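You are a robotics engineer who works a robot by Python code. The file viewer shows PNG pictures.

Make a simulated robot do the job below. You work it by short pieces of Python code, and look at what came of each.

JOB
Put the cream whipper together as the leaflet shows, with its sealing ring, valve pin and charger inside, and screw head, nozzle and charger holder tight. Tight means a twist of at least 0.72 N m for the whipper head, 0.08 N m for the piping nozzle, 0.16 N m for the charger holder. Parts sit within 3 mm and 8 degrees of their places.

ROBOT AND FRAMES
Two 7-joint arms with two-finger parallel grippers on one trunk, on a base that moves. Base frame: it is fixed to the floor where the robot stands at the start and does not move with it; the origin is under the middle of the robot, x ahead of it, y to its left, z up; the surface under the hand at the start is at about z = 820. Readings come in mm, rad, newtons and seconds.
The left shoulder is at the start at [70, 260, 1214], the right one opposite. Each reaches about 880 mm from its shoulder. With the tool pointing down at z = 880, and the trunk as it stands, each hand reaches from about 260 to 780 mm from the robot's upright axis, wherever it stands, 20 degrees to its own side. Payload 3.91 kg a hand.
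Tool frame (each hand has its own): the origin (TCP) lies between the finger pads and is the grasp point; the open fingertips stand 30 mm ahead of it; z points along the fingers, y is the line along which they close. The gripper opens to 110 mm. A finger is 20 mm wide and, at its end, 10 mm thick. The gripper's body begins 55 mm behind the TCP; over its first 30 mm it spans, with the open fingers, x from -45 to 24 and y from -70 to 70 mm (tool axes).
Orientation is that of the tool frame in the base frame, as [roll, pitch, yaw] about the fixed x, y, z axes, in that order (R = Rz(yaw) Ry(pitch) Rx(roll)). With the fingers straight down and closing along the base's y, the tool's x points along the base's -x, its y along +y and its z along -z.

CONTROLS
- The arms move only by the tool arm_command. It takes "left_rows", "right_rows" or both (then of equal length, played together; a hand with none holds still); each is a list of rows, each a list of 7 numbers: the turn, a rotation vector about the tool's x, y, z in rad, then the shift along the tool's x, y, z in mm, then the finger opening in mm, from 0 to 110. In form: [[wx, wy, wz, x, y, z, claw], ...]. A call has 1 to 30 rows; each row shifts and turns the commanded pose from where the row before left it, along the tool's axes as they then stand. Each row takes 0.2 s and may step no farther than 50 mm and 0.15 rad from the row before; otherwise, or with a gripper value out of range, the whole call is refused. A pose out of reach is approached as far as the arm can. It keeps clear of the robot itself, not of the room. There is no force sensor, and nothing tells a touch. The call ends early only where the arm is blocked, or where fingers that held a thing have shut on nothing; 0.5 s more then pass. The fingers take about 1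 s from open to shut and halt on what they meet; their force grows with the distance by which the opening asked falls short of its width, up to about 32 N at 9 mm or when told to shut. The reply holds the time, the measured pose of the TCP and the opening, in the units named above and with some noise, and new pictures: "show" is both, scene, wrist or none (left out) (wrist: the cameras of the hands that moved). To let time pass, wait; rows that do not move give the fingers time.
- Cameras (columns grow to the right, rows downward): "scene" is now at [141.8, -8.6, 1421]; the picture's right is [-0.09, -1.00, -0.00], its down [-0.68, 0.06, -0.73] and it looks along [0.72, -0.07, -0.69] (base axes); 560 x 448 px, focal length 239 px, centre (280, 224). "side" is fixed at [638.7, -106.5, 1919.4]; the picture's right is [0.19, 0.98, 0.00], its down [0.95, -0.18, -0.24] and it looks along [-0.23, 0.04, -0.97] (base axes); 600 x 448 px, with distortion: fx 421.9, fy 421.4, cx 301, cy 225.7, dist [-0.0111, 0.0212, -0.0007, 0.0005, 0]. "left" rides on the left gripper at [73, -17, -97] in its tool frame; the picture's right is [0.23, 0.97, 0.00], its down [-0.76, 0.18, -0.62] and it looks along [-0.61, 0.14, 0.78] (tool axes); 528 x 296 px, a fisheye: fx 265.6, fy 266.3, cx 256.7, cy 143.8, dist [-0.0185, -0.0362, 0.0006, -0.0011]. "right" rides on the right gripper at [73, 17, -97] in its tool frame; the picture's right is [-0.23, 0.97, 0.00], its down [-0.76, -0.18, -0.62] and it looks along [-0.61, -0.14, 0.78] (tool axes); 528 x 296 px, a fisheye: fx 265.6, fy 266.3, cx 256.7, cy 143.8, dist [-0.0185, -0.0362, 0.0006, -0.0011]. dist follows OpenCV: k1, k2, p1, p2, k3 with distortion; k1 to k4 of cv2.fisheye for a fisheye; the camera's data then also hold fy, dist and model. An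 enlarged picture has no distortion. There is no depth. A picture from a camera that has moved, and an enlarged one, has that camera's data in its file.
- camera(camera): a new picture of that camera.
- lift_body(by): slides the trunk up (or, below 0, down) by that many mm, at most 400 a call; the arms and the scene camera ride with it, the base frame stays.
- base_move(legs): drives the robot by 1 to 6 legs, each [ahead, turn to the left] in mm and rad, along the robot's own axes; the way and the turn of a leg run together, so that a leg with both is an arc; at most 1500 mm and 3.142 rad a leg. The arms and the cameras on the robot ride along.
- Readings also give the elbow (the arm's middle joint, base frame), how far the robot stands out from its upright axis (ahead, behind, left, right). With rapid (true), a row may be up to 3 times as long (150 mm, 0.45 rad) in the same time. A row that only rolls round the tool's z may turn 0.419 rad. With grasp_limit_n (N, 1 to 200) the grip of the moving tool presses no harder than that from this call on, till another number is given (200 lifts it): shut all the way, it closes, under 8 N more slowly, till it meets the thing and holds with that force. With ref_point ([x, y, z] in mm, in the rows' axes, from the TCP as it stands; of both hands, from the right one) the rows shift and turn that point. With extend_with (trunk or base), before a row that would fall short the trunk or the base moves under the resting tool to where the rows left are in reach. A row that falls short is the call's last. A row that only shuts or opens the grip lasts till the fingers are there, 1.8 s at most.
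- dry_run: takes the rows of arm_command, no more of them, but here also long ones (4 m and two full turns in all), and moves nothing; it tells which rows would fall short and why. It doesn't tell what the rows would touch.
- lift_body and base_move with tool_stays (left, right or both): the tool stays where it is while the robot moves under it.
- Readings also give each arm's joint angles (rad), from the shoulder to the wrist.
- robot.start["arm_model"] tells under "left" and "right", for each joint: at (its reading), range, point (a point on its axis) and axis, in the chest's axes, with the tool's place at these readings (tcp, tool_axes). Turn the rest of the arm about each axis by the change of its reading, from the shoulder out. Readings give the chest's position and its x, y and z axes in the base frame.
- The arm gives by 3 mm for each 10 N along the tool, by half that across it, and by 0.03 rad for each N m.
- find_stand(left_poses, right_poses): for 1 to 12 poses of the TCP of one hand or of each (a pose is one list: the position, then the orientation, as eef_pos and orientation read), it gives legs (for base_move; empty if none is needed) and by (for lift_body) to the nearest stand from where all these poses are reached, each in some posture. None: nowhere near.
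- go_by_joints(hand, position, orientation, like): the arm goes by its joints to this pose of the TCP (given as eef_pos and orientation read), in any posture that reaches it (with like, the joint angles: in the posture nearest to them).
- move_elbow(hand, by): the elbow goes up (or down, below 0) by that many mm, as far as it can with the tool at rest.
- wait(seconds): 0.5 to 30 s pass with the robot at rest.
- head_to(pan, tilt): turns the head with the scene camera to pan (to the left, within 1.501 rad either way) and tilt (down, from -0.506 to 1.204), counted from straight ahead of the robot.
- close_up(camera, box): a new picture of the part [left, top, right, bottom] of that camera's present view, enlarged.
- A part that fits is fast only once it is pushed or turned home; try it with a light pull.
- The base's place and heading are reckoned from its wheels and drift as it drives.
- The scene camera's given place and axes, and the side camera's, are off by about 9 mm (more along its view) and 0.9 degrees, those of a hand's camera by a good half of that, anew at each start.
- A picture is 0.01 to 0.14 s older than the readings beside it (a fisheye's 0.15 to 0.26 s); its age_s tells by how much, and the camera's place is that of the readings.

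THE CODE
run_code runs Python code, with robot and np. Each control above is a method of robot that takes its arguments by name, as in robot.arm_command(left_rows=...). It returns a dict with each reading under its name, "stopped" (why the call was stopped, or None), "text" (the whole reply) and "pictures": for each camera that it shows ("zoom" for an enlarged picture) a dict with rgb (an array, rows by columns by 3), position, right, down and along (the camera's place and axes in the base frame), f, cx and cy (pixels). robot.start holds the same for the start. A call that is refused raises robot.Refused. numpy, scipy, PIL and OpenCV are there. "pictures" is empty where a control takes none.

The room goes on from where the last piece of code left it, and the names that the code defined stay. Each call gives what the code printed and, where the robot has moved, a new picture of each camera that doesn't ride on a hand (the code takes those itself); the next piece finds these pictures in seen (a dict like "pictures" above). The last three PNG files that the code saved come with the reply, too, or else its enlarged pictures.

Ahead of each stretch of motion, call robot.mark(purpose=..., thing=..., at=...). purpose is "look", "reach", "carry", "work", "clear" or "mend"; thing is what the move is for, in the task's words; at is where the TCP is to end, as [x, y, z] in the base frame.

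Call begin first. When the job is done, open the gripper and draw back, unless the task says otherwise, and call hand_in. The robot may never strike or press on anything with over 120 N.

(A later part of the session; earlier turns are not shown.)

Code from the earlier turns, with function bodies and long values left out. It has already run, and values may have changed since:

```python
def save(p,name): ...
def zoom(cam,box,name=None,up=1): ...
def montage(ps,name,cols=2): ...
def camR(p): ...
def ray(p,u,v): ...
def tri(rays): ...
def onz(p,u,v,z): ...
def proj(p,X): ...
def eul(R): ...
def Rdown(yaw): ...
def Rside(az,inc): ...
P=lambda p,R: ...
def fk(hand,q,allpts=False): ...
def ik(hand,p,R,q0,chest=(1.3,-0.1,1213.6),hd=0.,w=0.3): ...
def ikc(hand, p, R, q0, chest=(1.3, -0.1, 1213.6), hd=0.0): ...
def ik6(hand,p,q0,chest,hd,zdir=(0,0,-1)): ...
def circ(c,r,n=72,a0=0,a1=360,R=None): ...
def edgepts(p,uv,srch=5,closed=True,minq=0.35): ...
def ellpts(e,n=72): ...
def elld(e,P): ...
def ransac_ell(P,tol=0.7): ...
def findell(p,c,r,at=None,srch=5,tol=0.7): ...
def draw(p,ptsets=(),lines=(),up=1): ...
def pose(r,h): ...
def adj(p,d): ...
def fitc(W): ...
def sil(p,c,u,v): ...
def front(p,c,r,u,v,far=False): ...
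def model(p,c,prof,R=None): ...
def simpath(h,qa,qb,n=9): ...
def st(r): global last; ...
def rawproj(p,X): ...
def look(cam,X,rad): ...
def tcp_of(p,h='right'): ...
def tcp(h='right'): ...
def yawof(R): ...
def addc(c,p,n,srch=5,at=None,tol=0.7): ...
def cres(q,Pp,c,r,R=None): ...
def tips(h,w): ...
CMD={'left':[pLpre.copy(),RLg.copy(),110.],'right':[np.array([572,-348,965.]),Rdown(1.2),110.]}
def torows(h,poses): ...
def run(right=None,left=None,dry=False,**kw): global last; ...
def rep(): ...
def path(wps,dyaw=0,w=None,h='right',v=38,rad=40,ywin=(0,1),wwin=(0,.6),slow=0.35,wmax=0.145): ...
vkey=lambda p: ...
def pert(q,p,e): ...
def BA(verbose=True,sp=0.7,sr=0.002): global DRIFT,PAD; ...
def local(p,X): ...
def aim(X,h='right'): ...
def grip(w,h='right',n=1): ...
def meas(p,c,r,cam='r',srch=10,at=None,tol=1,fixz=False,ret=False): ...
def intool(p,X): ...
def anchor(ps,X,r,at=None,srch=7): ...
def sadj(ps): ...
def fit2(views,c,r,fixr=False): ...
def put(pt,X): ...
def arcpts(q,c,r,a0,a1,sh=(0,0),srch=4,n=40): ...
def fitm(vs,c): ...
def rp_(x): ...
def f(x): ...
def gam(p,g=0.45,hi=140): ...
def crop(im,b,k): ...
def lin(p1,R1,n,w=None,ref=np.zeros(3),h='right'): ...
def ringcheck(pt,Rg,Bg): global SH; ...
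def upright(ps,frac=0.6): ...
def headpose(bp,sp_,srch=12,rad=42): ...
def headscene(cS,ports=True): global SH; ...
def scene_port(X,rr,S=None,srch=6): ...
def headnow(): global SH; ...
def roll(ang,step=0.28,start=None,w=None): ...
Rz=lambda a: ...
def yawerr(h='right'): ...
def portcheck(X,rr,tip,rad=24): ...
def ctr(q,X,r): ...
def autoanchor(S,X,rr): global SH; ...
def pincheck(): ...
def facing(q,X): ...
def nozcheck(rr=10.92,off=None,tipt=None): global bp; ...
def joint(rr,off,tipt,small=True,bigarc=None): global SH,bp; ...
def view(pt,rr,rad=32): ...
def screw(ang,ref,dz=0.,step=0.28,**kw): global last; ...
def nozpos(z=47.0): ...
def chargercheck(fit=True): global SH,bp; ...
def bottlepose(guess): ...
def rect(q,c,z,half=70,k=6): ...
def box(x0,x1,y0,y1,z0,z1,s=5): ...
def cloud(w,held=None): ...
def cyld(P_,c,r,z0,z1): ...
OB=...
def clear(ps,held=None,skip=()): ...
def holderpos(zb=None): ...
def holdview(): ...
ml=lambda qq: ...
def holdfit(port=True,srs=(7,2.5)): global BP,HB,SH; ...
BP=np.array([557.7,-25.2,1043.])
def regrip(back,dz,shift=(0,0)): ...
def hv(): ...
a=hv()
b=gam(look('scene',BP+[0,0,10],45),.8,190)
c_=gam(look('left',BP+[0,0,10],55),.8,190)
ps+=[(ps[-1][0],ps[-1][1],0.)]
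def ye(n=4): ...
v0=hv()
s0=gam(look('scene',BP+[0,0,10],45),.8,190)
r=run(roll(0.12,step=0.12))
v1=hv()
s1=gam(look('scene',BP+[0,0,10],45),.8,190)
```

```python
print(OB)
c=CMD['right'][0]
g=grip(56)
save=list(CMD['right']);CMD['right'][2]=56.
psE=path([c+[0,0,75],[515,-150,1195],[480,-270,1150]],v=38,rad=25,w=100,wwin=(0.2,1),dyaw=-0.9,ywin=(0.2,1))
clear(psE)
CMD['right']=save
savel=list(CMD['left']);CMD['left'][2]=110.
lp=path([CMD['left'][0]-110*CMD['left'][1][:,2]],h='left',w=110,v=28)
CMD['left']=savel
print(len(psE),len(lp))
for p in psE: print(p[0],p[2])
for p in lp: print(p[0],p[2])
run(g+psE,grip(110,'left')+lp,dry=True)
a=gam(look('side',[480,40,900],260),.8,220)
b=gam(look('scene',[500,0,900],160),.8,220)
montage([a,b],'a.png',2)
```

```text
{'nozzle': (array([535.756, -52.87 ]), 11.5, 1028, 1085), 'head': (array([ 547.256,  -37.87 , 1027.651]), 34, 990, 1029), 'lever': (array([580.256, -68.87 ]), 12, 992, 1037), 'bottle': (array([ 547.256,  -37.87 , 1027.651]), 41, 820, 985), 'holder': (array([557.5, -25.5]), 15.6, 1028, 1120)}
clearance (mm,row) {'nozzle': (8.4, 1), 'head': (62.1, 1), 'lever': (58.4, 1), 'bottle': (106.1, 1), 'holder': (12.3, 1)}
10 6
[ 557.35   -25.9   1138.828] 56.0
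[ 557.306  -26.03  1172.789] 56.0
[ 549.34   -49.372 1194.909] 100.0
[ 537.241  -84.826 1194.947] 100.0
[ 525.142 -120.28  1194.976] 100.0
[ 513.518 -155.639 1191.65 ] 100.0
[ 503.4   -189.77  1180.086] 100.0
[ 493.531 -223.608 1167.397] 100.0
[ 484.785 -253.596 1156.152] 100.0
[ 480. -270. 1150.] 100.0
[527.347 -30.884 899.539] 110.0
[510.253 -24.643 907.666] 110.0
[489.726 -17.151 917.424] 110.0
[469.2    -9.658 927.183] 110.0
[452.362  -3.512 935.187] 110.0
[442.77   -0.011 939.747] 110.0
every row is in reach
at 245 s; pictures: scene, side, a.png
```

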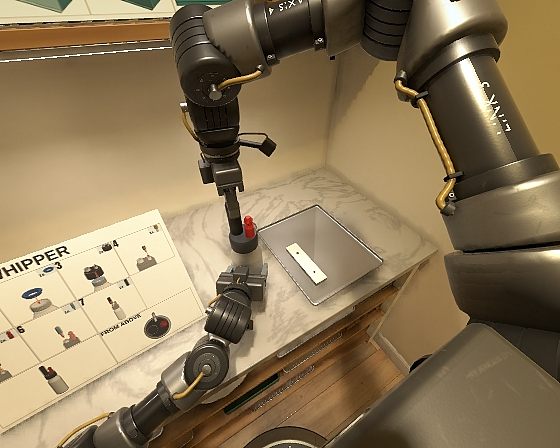

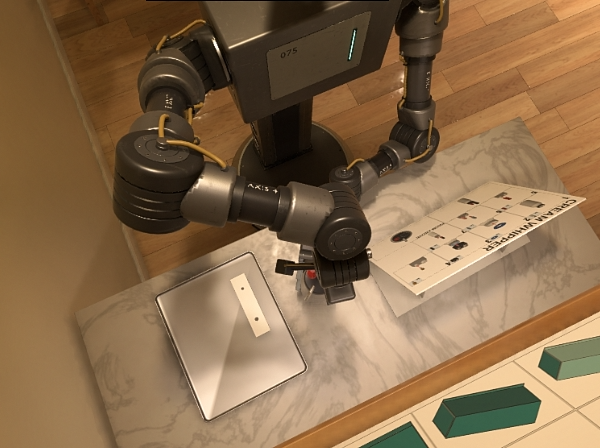

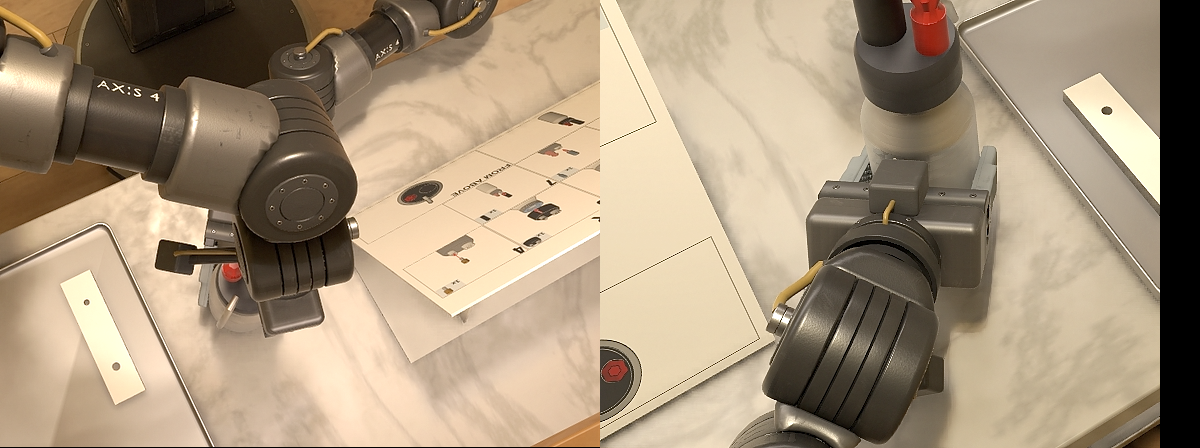

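```python
c=CMD['right'][0]
g=grip(56)
save=list(CMD['right']);CMD['right'][2]=56.
psE=path([c+[0,0,85],[515,-150,1205],[485,-250,1175]],v=36,rad=25,w=100,wwin=(0.25,1),dyaw=-0.25,ywin=(0.25,1))
clear(psE)
CMD['right']=save
LP=grip(0,'left')+grip(110,'left',5)+lp
RP=g+psE
print(len(RP),len(LP))
robot.mark(purpose="clear",thing="cream whipper",at=[485.,-250.,1175.])
r=run(RP,LP)
print(r['text'][:900])
a=gam(look('side',[547,-38,980],110),.8,220)
b=gam(look('scene',[547,-38,970],150),.8,220)
d=gam(look('scene',BP+[-8,-10,5],60),.8,190)
l=robot.camera(camera='left')['pictures']['left']
montage([a,b,d,l],'a.png',2)
```

```text
clearance (mm,row) {'nozzle': (8.4, 1), 'head': (62.0, 1), 'lever': (58.4, 1), 'bottle': (106.0, 1), 'holder': (12.3, 1)}
11 12
t 248.4 rows 12 stopped None chest z 1214.4
  right [ 482.78 -248.95 1176.5 ] yaw 1.3456 err [-2.22  1.05  1.5 ] rot err mrad [ 1.8 -5.3 -1.3] w 99.9 q [ 2.646  0.827 -2.271  2.133 -1.37   0.644  1.593]
  left [447.7   -0.37 937.42] yaw 5.9281 err [ 4.93 -0.36 -2.33] rot err mrad [-0.2  4.6 -5.1] w 110.2 q 
time: 248.4
left_eef_pos: [446.0, -0.9, 937.5]
left_orientation: [-3.137, 1.141, 2.791]
left_gripper_width: 110.2
left_joint angles: [0.592, -0.014, -1.585, 2.049, 1.347, -1.15, -0.278]
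left_elbow: [217.8, 284.4, 902.5]
right_eef_pos: [483.4, -249.8, 1175.3]
right_orientation: [-3.138, 0.002, -1.795]
right_gripper_width: 99.9
right_joint angles: [2.646, 0.827, -2.271, 2.133, -1.37, 0.644, 1.593]
right_elbow: [341.3, -455.4, 1447.0]
left joints allow a turn about the tool's z of: [2.793, -2.094]
right joints allow a turn about the tool's z of: [1.396, -4.538]
trunk travel left (down, up): [-725.0, 215.0]
robot x, y, heading: [1.6, 0.1, 0.246]
stands out: [495.0, 284.0, 323.0, 602.0]
chest position: [-0.4, -0.6, 1214.4]
chest axes: [[0.9695, 0.2452, -0.0003], [-0.2452, 0.9695, 0.0], [0.0003, 0.0001, 1.0]]
head pan, tilt: [-0.55, 0.756]
at 248 s; pictures: scene, side, a.png
```

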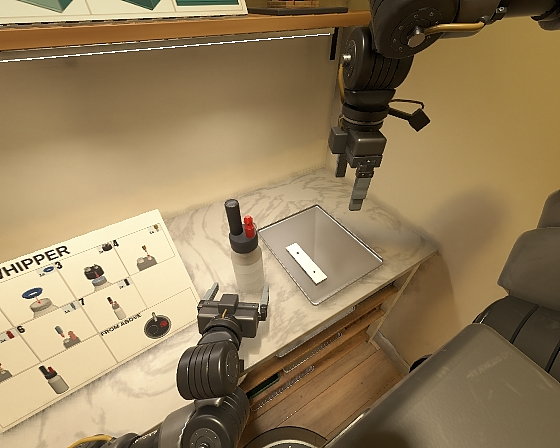

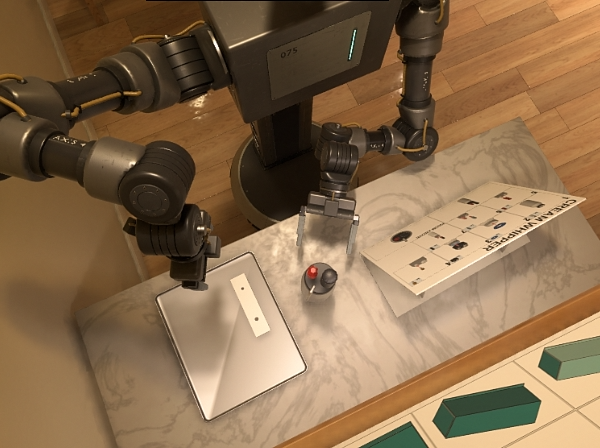

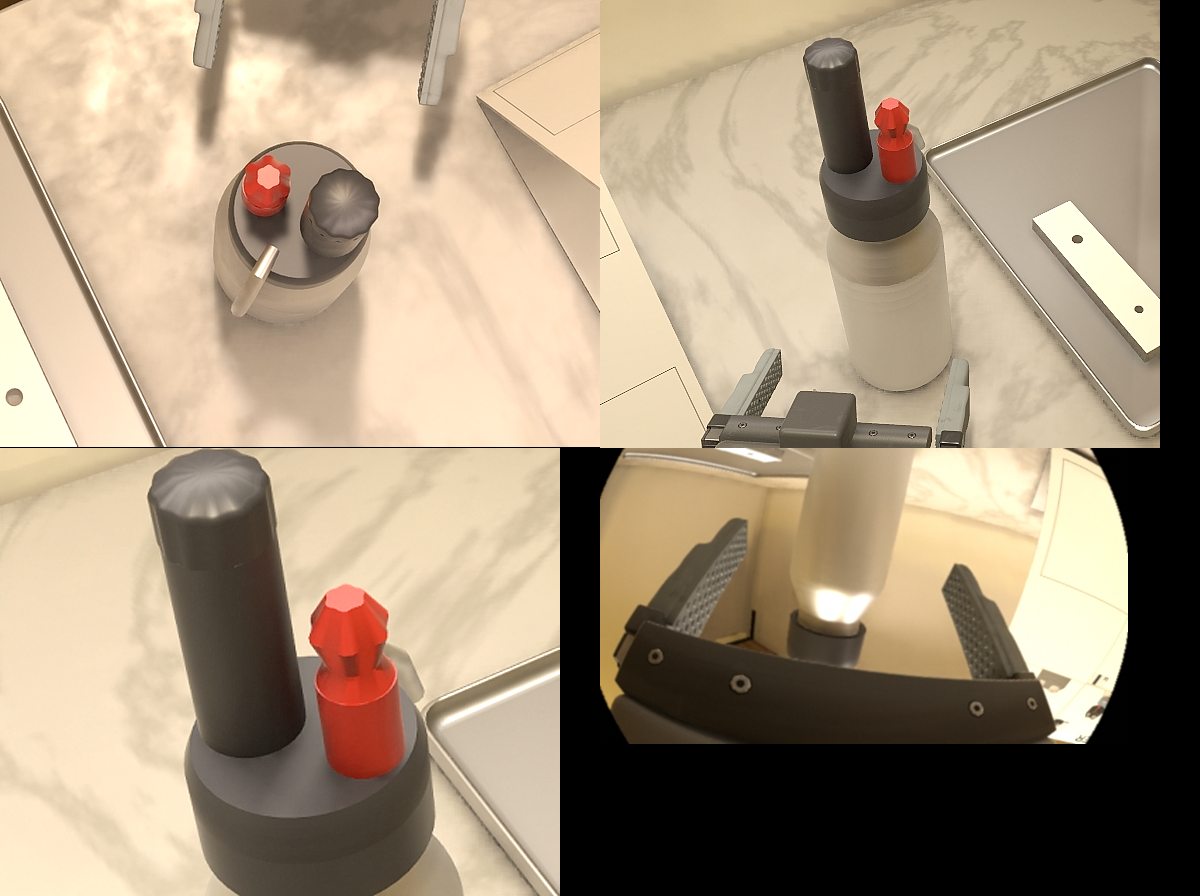

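```python
s0=robot.start['pictures']['side'];s1=robot.camera(camera='side')['pictures']['side']
lf=zoom('scene',[0,200,215,420])
lf2=zoom('scene',[0,300,190,420])
hd=gam(look('left',[547,-38,985],55),.8,220)
try: rr=gam(look('right',[547,-38,1020],110),.8,220)
except Exception as e: print(e); rr=robot.camera(camera='right')['pictures']['right']
montage([s0,s1,lf,lf2,hd,rr],'a.png',3)
```

```text
at 248 s; pictures: a.png
```

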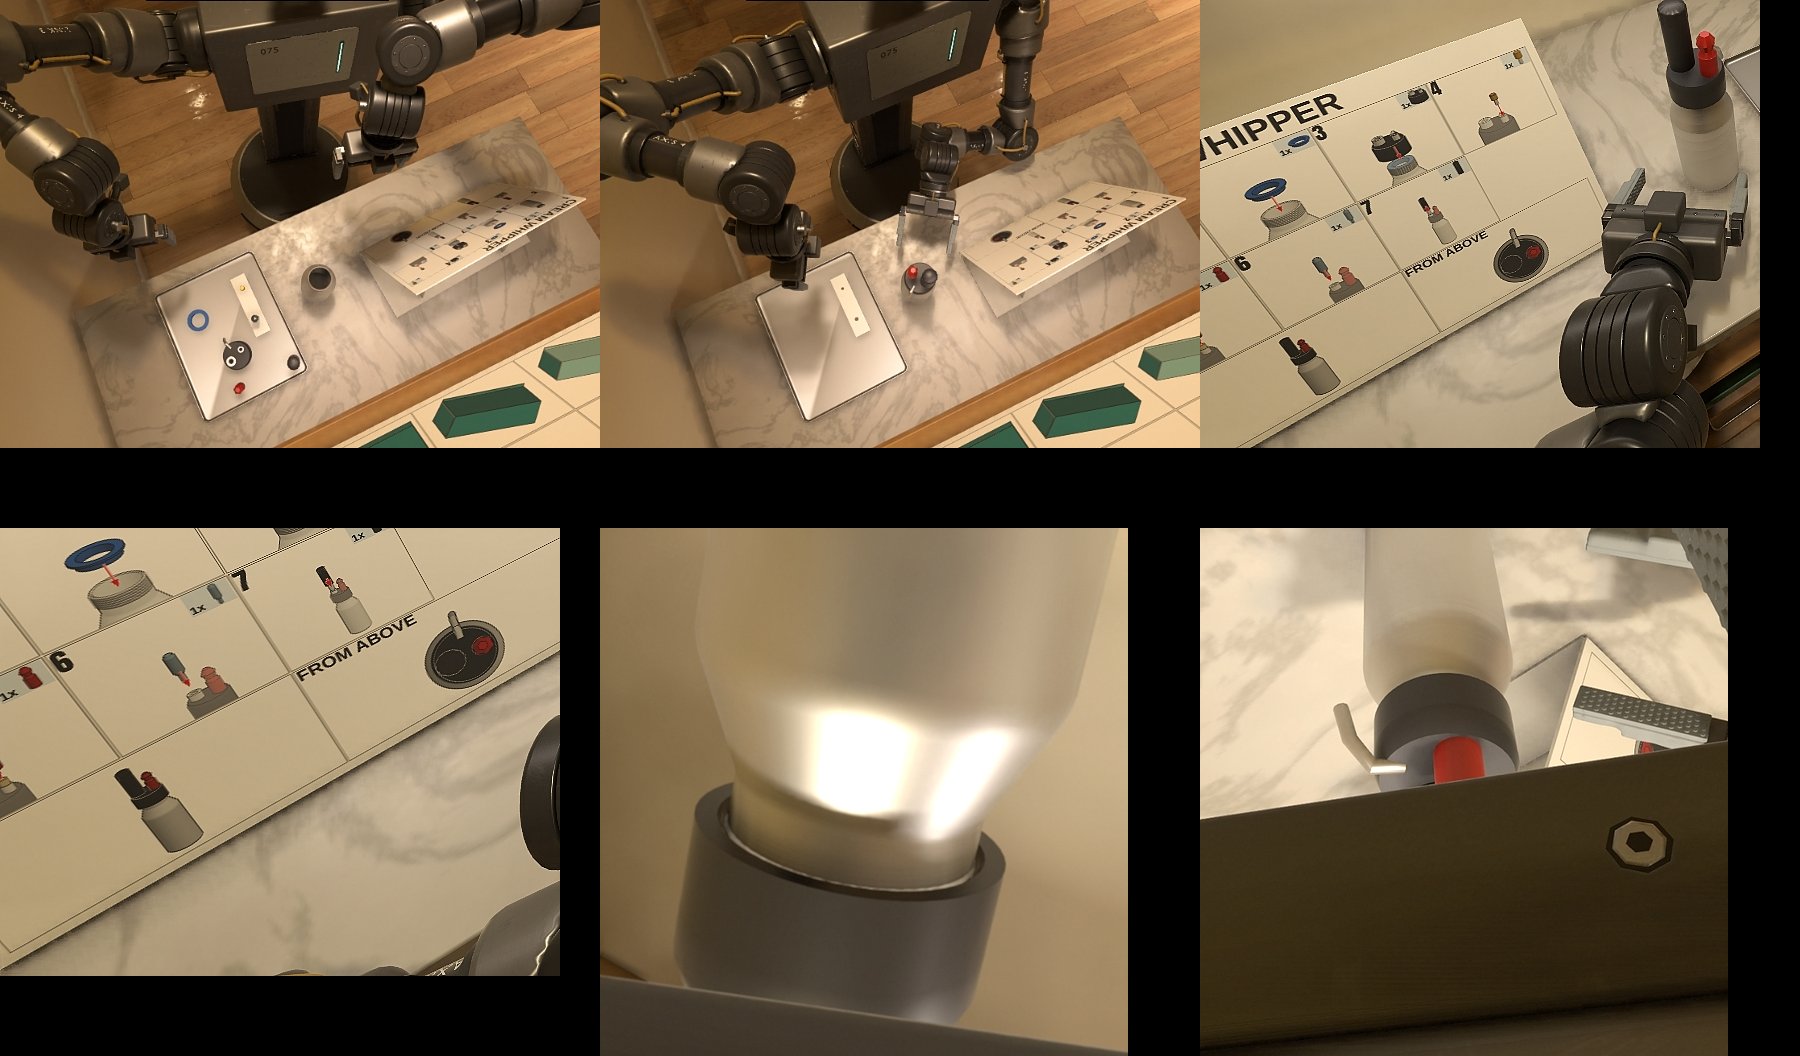

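Request:
hand_in()

```text
Handed in.
```

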